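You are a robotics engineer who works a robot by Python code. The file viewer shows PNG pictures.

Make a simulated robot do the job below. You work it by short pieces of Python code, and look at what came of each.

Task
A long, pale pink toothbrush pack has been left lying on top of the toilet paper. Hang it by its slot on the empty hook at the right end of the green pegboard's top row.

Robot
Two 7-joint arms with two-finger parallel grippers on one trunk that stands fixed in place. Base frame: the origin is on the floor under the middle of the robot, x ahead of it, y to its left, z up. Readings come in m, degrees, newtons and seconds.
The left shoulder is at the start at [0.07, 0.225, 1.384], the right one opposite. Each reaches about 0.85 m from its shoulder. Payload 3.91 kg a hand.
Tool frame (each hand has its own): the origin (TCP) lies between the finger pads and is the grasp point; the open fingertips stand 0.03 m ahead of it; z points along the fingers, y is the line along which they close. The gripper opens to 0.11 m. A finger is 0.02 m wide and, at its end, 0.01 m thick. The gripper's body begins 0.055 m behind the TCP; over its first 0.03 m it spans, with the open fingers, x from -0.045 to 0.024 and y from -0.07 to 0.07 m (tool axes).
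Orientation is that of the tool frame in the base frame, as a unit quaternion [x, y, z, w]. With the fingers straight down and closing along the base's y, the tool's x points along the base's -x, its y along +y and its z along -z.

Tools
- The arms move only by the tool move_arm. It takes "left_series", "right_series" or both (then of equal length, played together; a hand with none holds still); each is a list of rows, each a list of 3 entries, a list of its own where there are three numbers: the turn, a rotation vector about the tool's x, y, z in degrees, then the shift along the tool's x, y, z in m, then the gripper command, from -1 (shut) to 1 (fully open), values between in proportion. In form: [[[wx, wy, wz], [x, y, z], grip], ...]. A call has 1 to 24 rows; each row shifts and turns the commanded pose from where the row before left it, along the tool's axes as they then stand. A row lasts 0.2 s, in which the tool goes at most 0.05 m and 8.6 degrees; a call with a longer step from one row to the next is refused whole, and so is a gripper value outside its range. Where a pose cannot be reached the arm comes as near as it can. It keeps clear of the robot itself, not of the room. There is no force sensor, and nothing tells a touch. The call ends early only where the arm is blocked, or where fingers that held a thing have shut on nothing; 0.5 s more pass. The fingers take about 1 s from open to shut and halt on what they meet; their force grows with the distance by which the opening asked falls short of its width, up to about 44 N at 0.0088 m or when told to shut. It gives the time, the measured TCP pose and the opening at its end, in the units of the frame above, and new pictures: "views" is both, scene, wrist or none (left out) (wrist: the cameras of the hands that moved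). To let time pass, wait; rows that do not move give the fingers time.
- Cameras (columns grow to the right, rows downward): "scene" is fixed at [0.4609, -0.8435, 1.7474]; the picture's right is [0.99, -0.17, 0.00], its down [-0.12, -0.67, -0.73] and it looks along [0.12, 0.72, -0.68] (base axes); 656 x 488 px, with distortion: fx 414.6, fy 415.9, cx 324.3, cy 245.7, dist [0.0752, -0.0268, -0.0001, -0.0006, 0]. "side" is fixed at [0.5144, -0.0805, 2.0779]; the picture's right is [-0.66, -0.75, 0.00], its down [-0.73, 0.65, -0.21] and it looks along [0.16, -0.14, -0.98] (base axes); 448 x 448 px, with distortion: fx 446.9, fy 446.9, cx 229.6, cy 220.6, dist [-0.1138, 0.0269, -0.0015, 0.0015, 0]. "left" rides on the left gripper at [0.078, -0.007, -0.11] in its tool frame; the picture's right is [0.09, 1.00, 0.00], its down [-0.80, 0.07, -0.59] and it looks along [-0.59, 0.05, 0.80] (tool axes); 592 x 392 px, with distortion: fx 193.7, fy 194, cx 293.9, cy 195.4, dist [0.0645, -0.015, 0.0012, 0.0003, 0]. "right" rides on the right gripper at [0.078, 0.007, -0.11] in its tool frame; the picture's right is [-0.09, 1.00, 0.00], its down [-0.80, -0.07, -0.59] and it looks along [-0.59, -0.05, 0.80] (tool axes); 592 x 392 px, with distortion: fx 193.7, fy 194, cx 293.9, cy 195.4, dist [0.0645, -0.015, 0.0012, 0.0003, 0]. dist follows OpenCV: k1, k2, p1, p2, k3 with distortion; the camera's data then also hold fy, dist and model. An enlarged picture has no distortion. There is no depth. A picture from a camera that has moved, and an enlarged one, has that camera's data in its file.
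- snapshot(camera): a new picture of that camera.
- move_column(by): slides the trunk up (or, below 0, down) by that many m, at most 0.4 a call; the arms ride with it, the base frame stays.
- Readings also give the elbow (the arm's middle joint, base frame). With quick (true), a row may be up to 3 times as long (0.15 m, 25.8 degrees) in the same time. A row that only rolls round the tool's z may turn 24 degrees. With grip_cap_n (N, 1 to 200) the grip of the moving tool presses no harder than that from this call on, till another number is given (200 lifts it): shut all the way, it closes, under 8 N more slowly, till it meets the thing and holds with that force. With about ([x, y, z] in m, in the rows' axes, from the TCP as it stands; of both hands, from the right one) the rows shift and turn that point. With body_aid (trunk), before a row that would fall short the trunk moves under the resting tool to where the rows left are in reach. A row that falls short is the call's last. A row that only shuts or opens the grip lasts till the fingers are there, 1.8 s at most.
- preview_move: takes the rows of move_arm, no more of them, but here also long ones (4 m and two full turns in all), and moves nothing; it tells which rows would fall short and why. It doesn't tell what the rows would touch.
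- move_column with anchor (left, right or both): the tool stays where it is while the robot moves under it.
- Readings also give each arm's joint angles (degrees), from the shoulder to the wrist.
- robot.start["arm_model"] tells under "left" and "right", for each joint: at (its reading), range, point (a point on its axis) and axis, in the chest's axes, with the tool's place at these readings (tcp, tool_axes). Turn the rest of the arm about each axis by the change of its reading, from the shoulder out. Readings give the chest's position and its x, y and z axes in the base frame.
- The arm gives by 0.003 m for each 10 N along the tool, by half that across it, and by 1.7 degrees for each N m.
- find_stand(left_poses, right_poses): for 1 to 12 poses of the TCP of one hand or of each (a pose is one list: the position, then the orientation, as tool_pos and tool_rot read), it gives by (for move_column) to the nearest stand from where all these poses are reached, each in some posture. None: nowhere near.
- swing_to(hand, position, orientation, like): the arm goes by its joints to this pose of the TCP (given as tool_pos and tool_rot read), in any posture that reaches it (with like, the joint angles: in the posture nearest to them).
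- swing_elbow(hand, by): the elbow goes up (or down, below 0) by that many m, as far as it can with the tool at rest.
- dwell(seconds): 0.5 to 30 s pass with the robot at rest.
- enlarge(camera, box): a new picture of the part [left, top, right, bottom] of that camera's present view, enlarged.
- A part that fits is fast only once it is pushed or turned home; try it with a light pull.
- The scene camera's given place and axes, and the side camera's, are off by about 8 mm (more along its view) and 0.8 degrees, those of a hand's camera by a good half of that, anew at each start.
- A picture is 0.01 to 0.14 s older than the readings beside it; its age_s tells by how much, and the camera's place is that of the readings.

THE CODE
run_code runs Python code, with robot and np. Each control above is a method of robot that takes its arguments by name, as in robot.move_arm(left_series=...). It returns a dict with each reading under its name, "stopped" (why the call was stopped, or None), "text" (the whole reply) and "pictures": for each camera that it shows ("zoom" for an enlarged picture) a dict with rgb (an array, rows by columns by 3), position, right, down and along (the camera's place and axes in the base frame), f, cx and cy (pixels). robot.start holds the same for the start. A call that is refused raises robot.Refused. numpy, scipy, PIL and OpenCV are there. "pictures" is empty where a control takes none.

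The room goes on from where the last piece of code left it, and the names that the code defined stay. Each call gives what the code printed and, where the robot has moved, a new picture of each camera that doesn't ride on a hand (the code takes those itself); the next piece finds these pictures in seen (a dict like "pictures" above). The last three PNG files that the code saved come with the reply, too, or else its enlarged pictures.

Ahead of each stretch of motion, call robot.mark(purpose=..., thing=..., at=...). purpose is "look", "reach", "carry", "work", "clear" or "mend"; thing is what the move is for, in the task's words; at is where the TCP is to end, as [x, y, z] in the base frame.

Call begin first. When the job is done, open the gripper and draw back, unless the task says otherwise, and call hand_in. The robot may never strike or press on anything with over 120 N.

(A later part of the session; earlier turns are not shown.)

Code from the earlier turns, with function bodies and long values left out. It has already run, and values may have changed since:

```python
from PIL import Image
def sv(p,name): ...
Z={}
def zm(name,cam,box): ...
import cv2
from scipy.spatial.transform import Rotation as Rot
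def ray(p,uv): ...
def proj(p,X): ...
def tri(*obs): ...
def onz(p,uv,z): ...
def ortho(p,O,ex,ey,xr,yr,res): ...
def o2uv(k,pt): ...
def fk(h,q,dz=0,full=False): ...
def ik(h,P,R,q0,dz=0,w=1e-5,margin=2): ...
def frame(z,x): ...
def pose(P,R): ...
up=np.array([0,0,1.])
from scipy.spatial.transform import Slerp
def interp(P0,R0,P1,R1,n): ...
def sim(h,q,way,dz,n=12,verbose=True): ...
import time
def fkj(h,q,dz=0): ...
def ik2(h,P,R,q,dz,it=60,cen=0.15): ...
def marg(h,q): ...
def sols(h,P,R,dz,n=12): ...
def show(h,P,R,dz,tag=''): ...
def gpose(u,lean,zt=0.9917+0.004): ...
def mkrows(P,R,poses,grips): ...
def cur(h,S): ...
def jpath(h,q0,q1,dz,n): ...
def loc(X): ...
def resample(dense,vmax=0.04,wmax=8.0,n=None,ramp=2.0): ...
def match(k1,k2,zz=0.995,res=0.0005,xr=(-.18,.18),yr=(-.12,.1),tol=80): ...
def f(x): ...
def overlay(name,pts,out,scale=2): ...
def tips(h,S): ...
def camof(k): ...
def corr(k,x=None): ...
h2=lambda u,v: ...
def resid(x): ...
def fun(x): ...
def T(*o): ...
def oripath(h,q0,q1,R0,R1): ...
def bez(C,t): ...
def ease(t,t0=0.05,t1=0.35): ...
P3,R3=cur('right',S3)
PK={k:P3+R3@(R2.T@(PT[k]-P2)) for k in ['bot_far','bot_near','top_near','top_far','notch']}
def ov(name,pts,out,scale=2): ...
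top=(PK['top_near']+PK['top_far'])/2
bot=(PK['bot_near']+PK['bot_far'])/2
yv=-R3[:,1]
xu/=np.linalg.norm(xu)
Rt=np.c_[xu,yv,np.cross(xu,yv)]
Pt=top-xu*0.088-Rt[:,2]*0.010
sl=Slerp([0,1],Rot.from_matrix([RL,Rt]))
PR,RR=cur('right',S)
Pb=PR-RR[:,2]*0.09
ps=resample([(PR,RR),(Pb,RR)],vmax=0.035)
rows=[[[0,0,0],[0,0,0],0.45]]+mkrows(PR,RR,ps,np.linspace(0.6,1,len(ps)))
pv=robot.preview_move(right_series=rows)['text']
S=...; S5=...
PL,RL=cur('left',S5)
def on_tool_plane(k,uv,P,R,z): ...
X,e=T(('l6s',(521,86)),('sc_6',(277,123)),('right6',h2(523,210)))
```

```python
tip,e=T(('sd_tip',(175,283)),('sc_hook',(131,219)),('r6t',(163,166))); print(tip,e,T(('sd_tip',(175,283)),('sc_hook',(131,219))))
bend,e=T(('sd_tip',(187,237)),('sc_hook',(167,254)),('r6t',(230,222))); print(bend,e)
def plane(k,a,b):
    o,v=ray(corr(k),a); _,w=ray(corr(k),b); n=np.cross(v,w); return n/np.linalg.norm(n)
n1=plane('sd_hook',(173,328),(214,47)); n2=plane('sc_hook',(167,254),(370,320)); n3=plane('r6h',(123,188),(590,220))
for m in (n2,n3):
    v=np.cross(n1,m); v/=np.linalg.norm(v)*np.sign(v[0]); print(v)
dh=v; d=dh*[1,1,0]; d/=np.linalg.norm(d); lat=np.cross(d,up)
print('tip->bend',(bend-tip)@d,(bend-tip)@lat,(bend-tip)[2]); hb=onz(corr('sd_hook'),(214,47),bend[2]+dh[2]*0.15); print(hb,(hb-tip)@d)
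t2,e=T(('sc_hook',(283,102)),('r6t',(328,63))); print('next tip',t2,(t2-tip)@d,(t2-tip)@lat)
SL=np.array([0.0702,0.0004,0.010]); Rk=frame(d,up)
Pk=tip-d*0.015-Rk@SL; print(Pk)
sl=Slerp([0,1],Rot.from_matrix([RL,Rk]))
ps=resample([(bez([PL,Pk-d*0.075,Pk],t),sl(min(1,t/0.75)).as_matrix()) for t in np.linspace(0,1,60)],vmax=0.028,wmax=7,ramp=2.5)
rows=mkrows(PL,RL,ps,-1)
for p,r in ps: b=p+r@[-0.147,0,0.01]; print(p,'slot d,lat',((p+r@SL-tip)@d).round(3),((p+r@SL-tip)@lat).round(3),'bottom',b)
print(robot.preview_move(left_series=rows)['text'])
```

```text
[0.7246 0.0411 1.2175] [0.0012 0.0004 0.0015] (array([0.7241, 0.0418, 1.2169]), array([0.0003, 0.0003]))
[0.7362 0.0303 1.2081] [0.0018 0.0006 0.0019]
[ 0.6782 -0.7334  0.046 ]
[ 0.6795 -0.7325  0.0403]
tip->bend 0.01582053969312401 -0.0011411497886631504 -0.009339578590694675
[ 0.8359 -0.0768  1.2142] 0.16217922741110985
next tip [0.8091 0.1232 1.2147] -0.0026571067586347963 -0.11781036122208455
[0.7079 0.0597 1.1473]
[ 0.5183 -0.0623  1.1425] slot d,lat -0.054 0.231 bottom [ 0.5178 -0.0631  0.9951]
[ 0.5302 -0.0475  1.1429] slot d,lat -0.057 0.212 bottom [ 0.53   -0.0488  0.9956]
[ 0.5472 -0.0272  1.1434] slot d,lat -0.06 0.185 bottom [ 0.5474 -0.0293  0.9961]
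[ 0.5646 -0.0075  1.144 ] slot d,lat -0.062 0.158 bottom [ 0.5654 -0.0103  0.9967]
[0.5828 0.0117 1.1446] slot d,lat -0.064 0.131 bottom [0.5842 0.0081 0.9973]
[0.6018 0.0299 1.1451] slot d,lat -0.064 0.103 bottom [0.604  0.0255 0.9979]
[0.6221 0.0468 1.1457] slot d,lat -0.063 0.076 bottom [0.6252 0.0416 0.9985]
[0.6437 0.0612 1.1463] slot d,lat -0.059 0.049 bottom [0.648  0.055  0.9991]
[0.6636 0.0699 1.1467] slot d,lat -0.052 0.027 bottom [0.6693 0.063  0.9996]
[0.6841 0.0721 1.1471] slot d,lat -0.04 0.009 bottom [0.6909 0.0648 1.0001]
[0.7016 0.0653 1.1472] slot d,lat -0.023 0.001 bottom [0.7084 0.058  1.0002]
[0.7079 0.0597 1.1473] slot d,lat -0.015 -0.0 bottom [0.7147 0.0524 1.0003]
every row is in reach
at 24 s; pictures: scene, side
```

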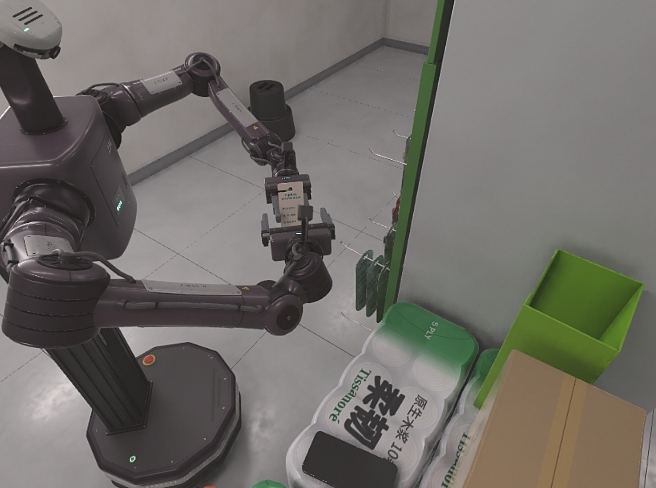

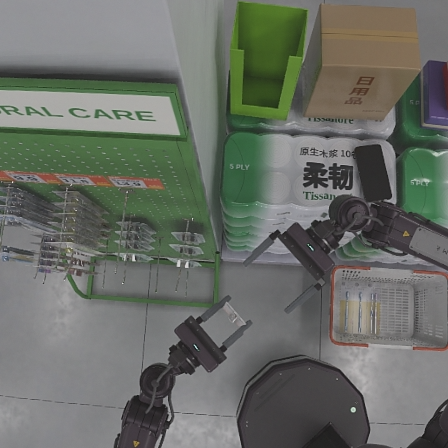

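```python
robot.mark(purpose='carry',thing='pale pink toothbrush pack',at=Pk.tolist())
S=robot.move_arm(left_series=rows); print(S['text']); S6=S
zm('l7s','left',[255,25,355,92]); zm('sc_7','scene',[335,120,425,187]); zm('sd_7','side',[88,228,158,298])
Z['r7']=robot.enlarge(camera='right',box=[390,20,510,100])['pictures']['zoom']
```

```text
t: 27.4
left_tool_pos: [0.709, 0.0595, 1.1488]
left_tool_rot: [0.648, -0.283, 0.649, 0.282]
left_gripper_width: 0.0553
left_joint angles: [92.3, 40.9, -116.2, 83.4, 24.8, 3.9, -85.6]
left_elbow: [0.3103, 0.4079, 1.263]
right_tool_pos: [0.5115, -0.1876, 1.2062]
right_tool_rot: [0.543, 0.542, 0.452, -0.455]
right_gripper_width: 0.1098
right_joint angles: [-45.9, 122.2, 19.8, 96.0, 44.9, 59.9, -70.3]
right_elbow: [0.2021, -0.4761, 1.3646]
left joints allow a turn about the tool's z of: [100.0, -350.0]
trunk travel left (down, up): [-0.759, 0.181]
chest position: [0.0059, -0.0005, 1.2643]
chest axes: [[1.0, 0.0, -0.0046], [0.0, 1.0, 0.0007], [0.0046, -0.0007, 1.0]]
at 27 s; pictures: scene, side, l7s.png, sc_7.png, sd_7.png
```

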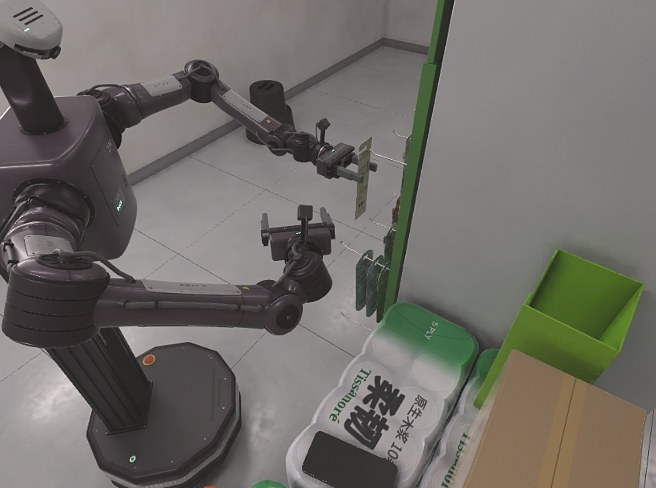

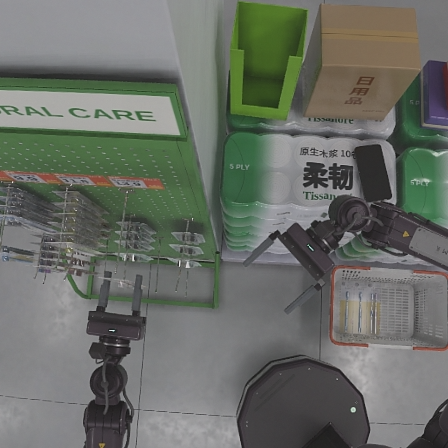

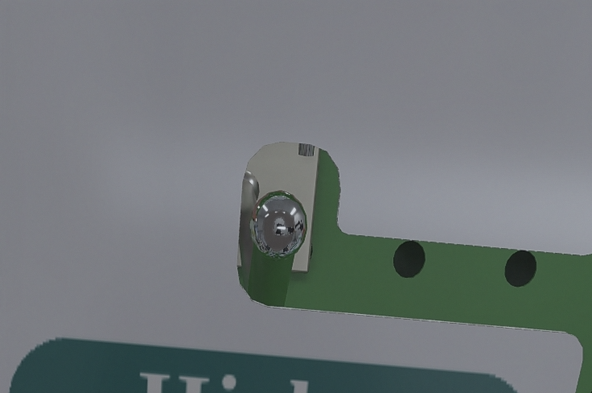

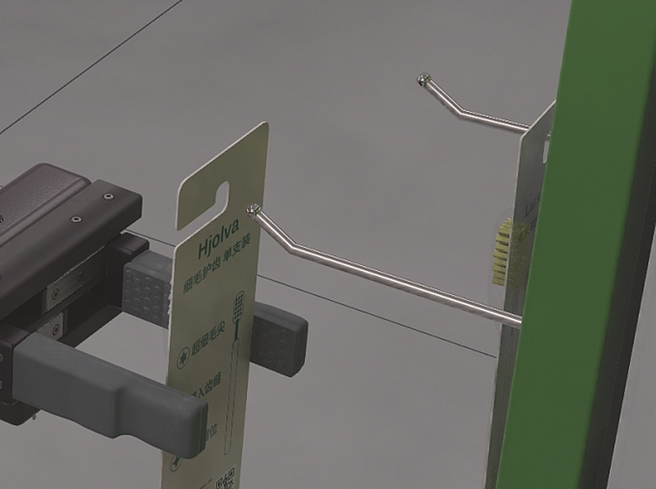

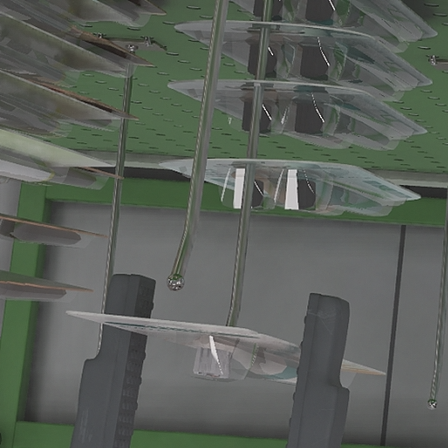

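```python
PL,RL=cur('left',S6)
sc=on_tool_plane('l7s',(288,227),PL,RL,0.010); print('slot',sc, [on_tool_plane('l7s',uv,PL,RL,0.010) for uv in [(241,210),(340,205),(292,142),(282,307)]])
Xs,e=T(('l7s',(288,227)),('sc_7',(222,197))); Xt,e2=T(('l7s',(278,224)),('sc_7',(254,211))); print(RL.T@(Xt-Xs),e,e2,RL.T@(Xs-PL))
gap=(RL.T@(Xt-Xs))[2]
bt=on_tool_plane('l7s',(278,224),PL,RL,0.010+gap); print('ball',bt,on_tool_plane('l7s',(306,226),PL,RL,0.010+gap)-on_tool_plane('l7s',(251,222),PL,RL,0.010+gap))
print('base',on_tool_plane('l7s',(243,187),PL,RL,0.010+gap+0.16))
print('model tip,bend,base',RL.T@(tip-PL),RL.T@(bend-PL),RL.T@(hb-PL),RL.T@dh)
sv(Z['r7'],'a.png')
```

```text
slot [ 0.0693 -0.0004  0.01  ] [array([ 0.0702, -0.0045,  0.01  ]), array([0.0712, 0.0038, 0.01  ]), array([ 0.0751, -0.0007,  0.01  ]), array([ 0.0634, -0.0003,  0.01  ])]
[-0.0007 -0.0003  0.0129] [0.0006 0.0006] [0.0009 0.0009] [ 0.0688 -0.      0.0106]
ball [ 0.0688 -0.0008  0.0229] [0.0001 0.0052 0.    ]
base [ 0.0668 -0.0028  0.1829]
model tip,bend,base [0.0686 0.001  0.0241] [ 0.0593 -0.0001  0.0399] [ 0.0652 -0.0002  0.1863] [0.0396 0.0012 0.9992]
at 27 s; pictures: a.png
```

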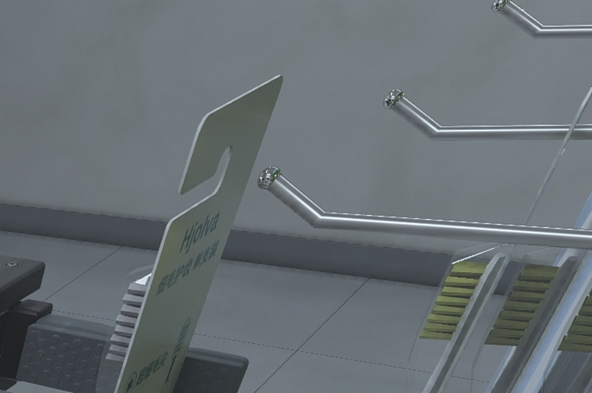

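```python
wp=np.array([[0,0,0],[-0.0002,-0.0006,0.006],[-0.0006,-0.0006,0.012],[-0.0035,-0.0007,0.018],[-0.007,-0.0008,0.024],[-0.0096,-0.0009,0.030],[-0.0096,-0.001,0.037]])
robot.mark(purpose='carry',thing='pale pink toothbrush pack onto the empty hook',at=(PL+RL@np.array([-0.011,-0.0015,0.085])).tolist())
rows=[[[0,0,0],v.tolist(),-1] for v in np.diff(wp,axis=0)]
S=robot.move_arm(left_series=rows); print(S['text']); S7=S; print(RL.T@(cur('left',S)[0]-PL))
zm('l8s','left',[255,15,365,88]); zm('sc_8','scene',[335,120,425,187]); zm('r8','right',[400,20,520,100]); None
```

```text
t: 29.3
left_tool_pos: [0.7339, 0.033, 1.137]
left_tool_rot: [0.648, -0.283, 0.648, 0.283]
left_gripper_width: 0.0553
left_joint angles: [90.6, 33.4, -116.2, 74.8, 25.7, 4.2, -83.0]
left_elbow: [0.3291, 0.3758, 1.2577]
right_tool_pos: [0.5114, -0.1876, 1.2063]
right_tool_rot: [0.543, 0.541, 0.453, -0.455]
right_gripper_width: 0.1098
right_joint angles: [-45.6, 122.2, 19.8, 96.1, 44.8, 59.9, -70.2]
right_elbow: [0.2, -0.4749, 1.363]
left joints allow a turn about the tool's z of: [110.0, -350.0]
trunk travel left (down, up): [-0.759, 0.181]
chest position: [0.0051, -0.0003, 1.2631]
chest axes: [[1.0, 0.0, -0.0047], [0.0, 1.0, 0.0007], [0.0047, -0.0007, 1.0]]
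[-0.0118 -0.0002  0.0364]
at 29 s; pictures: scene, side, l8s.png, sc_8.png, r8.png
```

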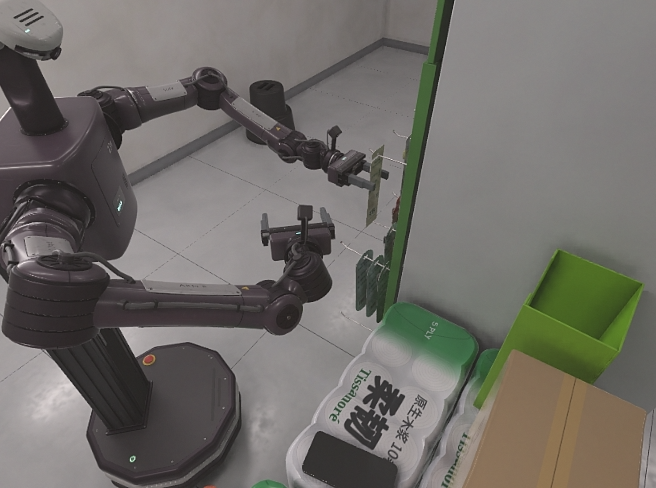

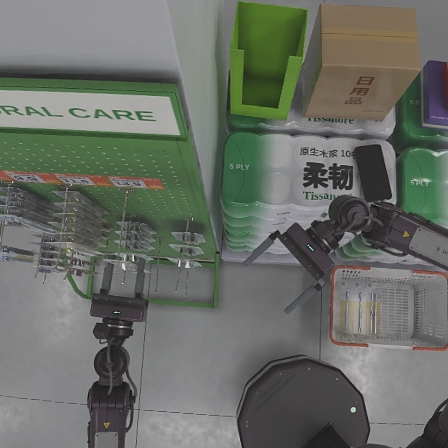

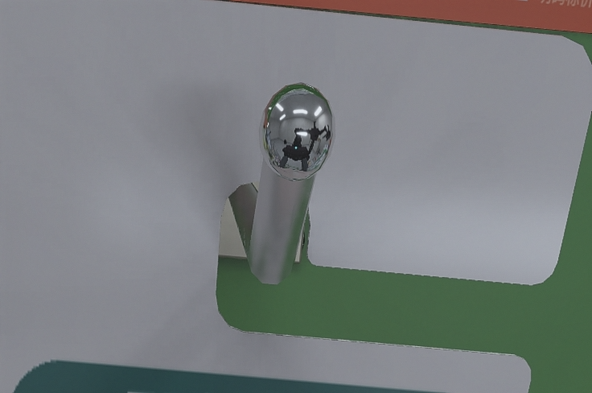

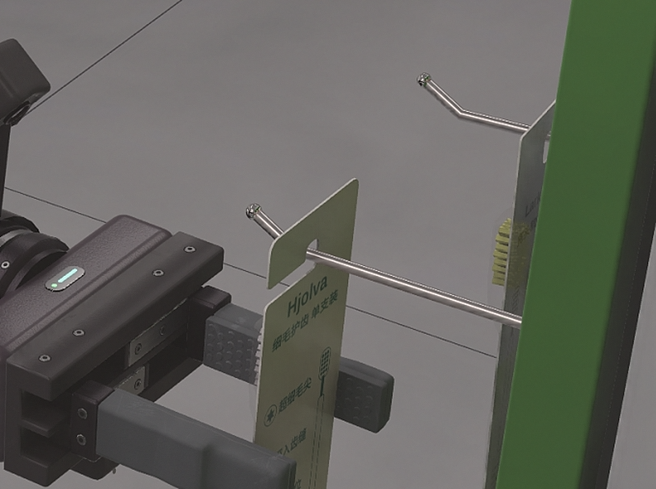

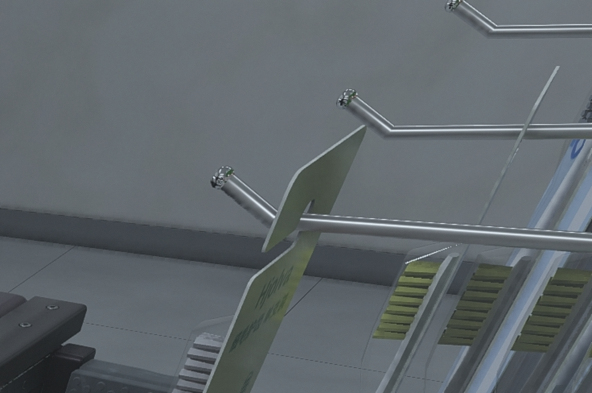

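```python
wp=np.array([[0,0,0],[0.0002,-0.0001,0.009],[0.0004,-0.0003,0.022],[0.0003,-0.0004,0.035],[-0.0002,-0.0005,0.045],[-0.001,-0.0005,0.05]])
rows=[[[0,0,0],v.tolist(),-1] for v in np.diff(wp,axis=0)]
S=robot.move_arm(left_series=rows); print(S['text']); S8=S
zm('sc_9','scene',[345,125,425,185]); zm('r9','right',[430,25,560,112]); zm('sc_9b','scene',[320,130,480,270]); None
```

```text
t: 30.6
left_tool_pos: [0.7679, -0.0018, 1.137]
left_tool_rot: [0.649, -0.282, 0.647, 0.283]
left_gripper_width: 0.0553
left_joint angles: [87.7, 23.8, -113.4, 61.9, 24.0, 6.6, -80.7]
left_elbow: [0.3502, 0.3282, 1.2445]
right_tool_pos: [0.5117, -0.1882, 1.206]
right_tool_rot: [0.545, 0.54, 0.454, -0.454]
right_gripper_width: 0.1098
right_joint angles: [-45.6, 122.2, 19.7, 96.2, 44.8, 59.9, -70.2]
right_elbow: [0.2, -0.4749, 1.363]
left joints allow a turn about the tool's z of: [110.0, -360.0]
trunk travel left (down, up): [-0.759, 0.181]
chest position: [0.0069, -0.0017, 1.2632]
chest axes: [[1.0, 0.0, -0.005], [0.0, 1.0, 0.0013], [0.005, -0.0013, 1.0]]
at 31 s; pictures: scene, side, sc_9.png, r9.png, sc_9b.png
```

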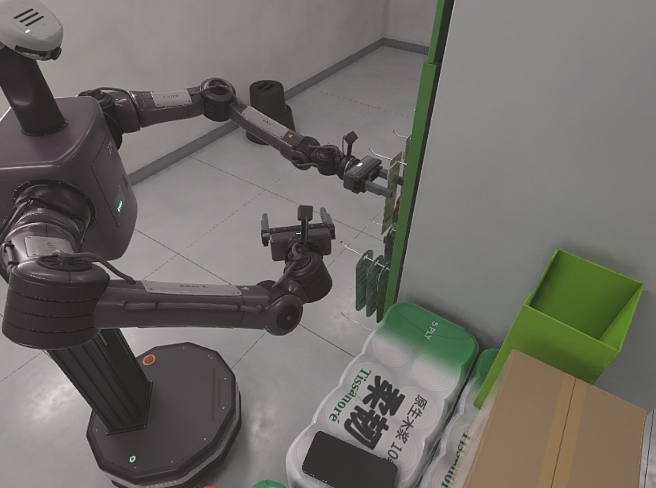

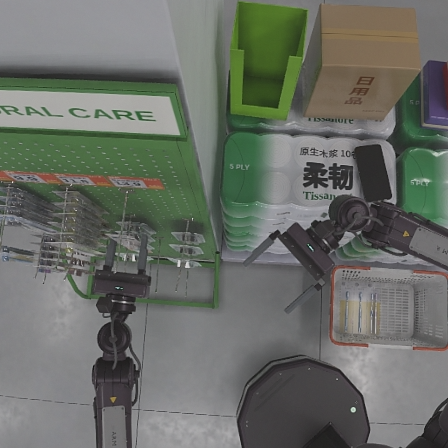

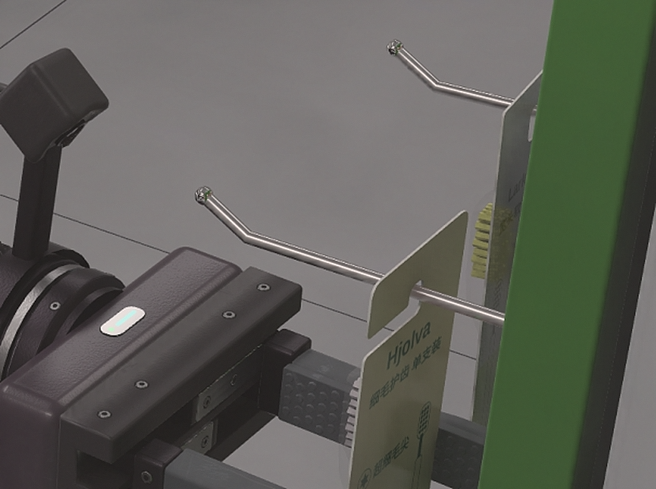

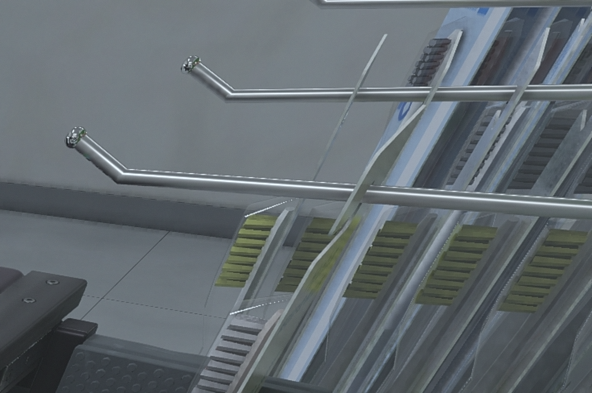

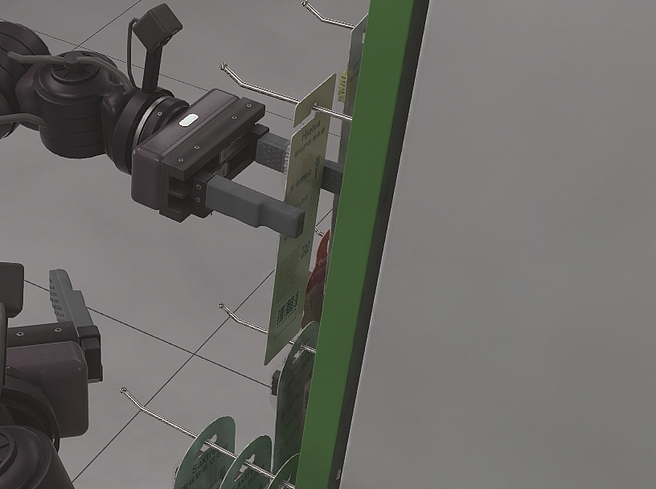

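```python
PL,RL=cur('left',S); Pb=PL-RL[:,2]*0.16
robot.mark(purpose='clear',thing='pale pink toothbrush pack',at=Pb.tolist())
ps=resample([(PL,RL),(Pb,RL)],vmax=0.035,ramp=2.5)
rows=[[[0,0,0],[0,0,0],0.5]]+mkrows(PL,RL,ps,[0.5 if np.linalg.norm(p-PL)<0.09 else 1 for p,r in ps])
pv=robot.preview_move(left_series=rows)['text']; print(len(rows),pv)
if 'every row' in pv:
    S=robot.move_arm(left_series=rows); print(S['text'])
    p=robot.snapshot(camera='left')['pictures']['left']; Image.fromarray(p['rgb']).resize((1184,784),Image.LANCZOS).save('left10.png')
    zm('sc_10','scene',[320,130,460,235]); zm('l10','left',[255,25,355,92])
```

```text
8 every row is in reach
t: 33.3
left_tool_pos: [0.6579, 0.1157, 1.1384]
left_tool_rot: [0.647, -0.283, 0.65, 0.281]
left_gripper_width: 0.1099
left_joint angles: [95.0, 53.4, -121.2, 95.2, 27.8, 5.8, -89.8]
left_elbow: [0.2642, 0.4564, 1.2715]
right_tool_pos: [0.5097, -0.1872, 1.2043]
right_tool_rot: [0.545, 0.54, 0.454, -0.454]
right_gripper_width: 0.1098
right_joint angles: [-46.1, 122.2, 20.1, 95.8, 44.9, 60.0, -70.2]
right_elbow: [0.2037, -0.4743, 1.3657]
left joints allow a turn about the tool's z of: [90.0, -340.0]
trunk travel left (down, up): [-0.759, 0.181]
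chest position: [0.0054, -0.0005, 1.2631]
chest axes: [[1.0, 0.0, -0.0043], [0.0, 1.0, 0.0004], [0.0043, -0.0004, 1.0]]
at 33 s; pictures: scene, side, left10.png, sc_10.png, l10.png
```

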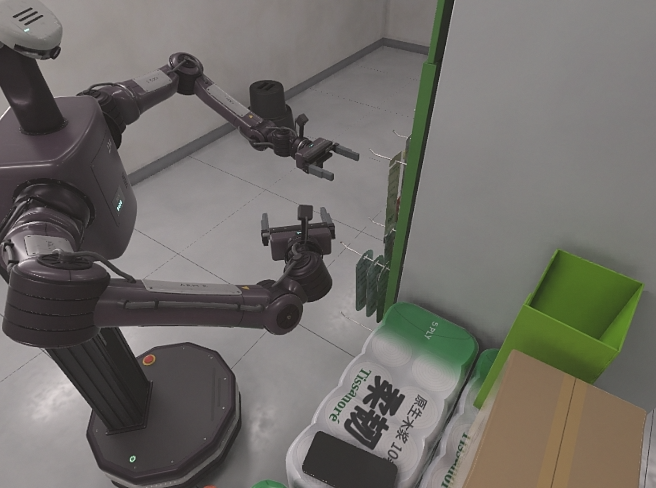

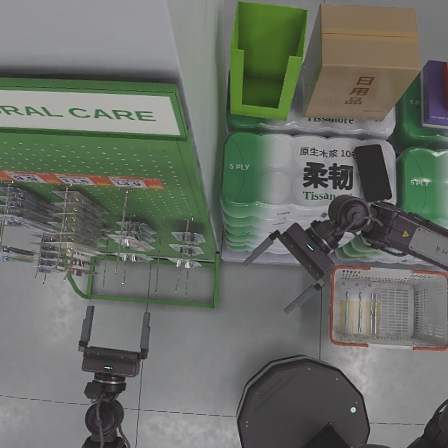

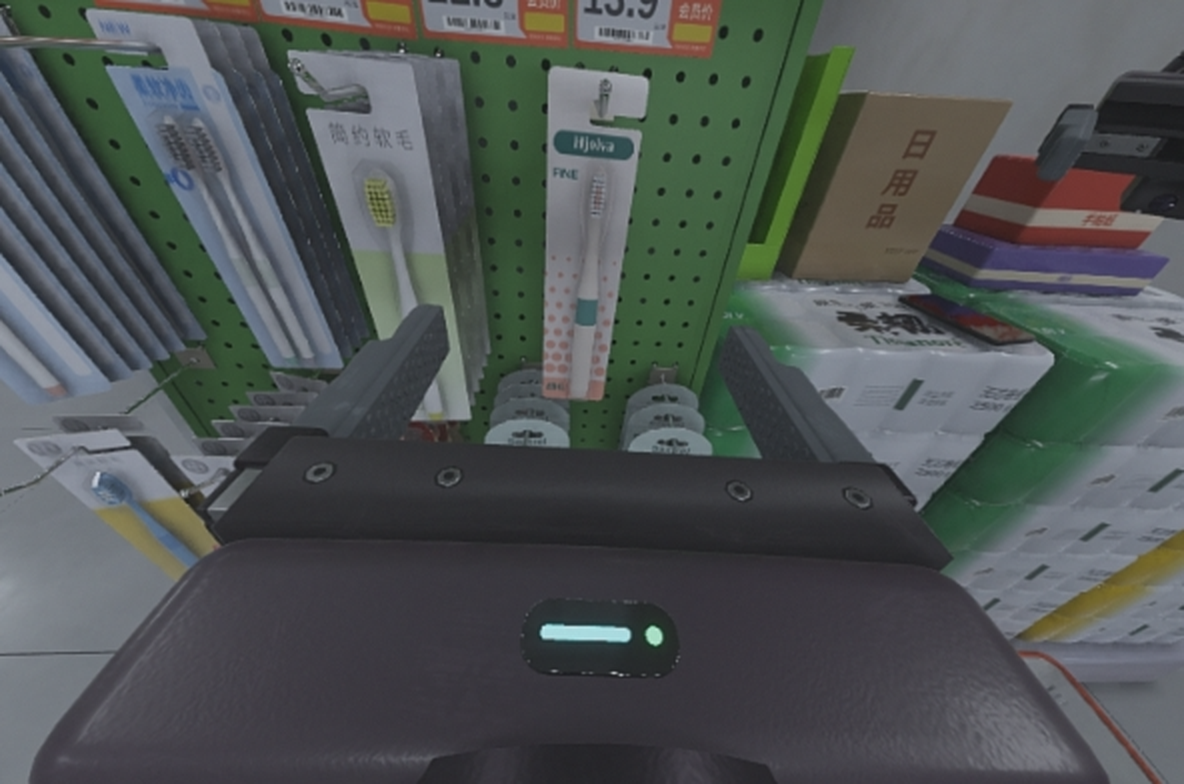

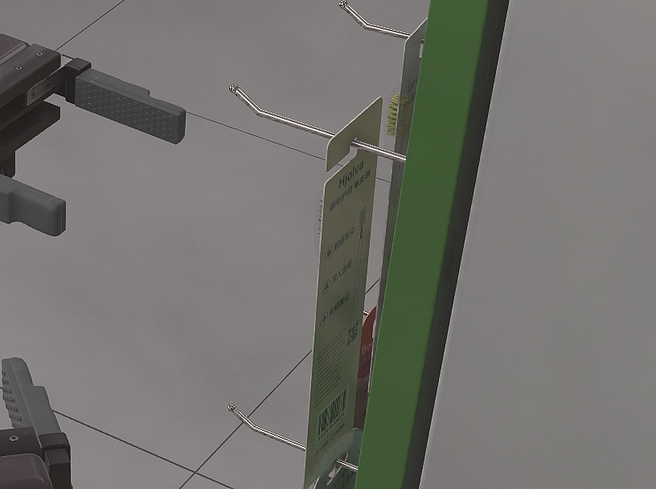

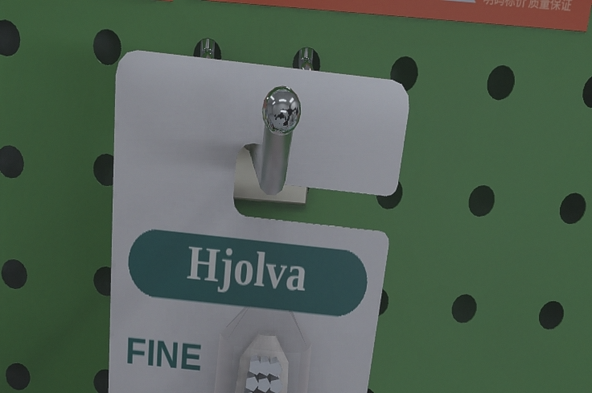

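```python
time.sleep(1.5)
zm('sc_11','scene',[320,130,460,235]); zm('l11','left',[130,0,430,215])
print(np.abs(cv2.GaussianBlur(Z['sc_11']['rgb'],(5,5),0).astype(int)-cv2.GaussianBlur(Z['sc_10']['rgb'],(5,5),0)).max())
```

```text
2
at 33 s; pictures: sc_11.png, l11.png
```

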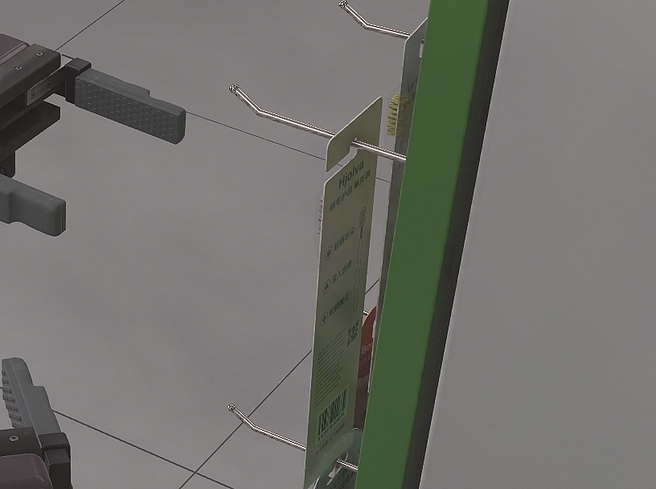

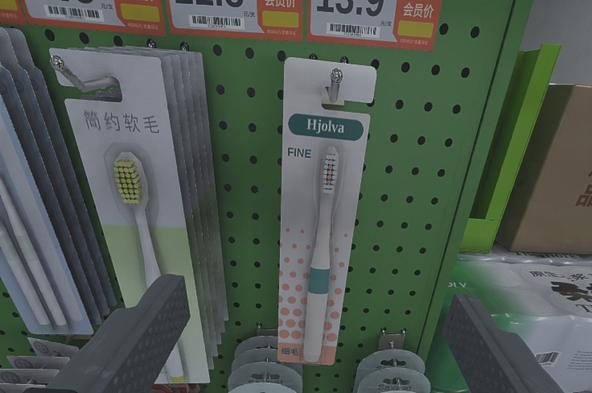

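Request:
hand_in()

```text
Handed in.
```

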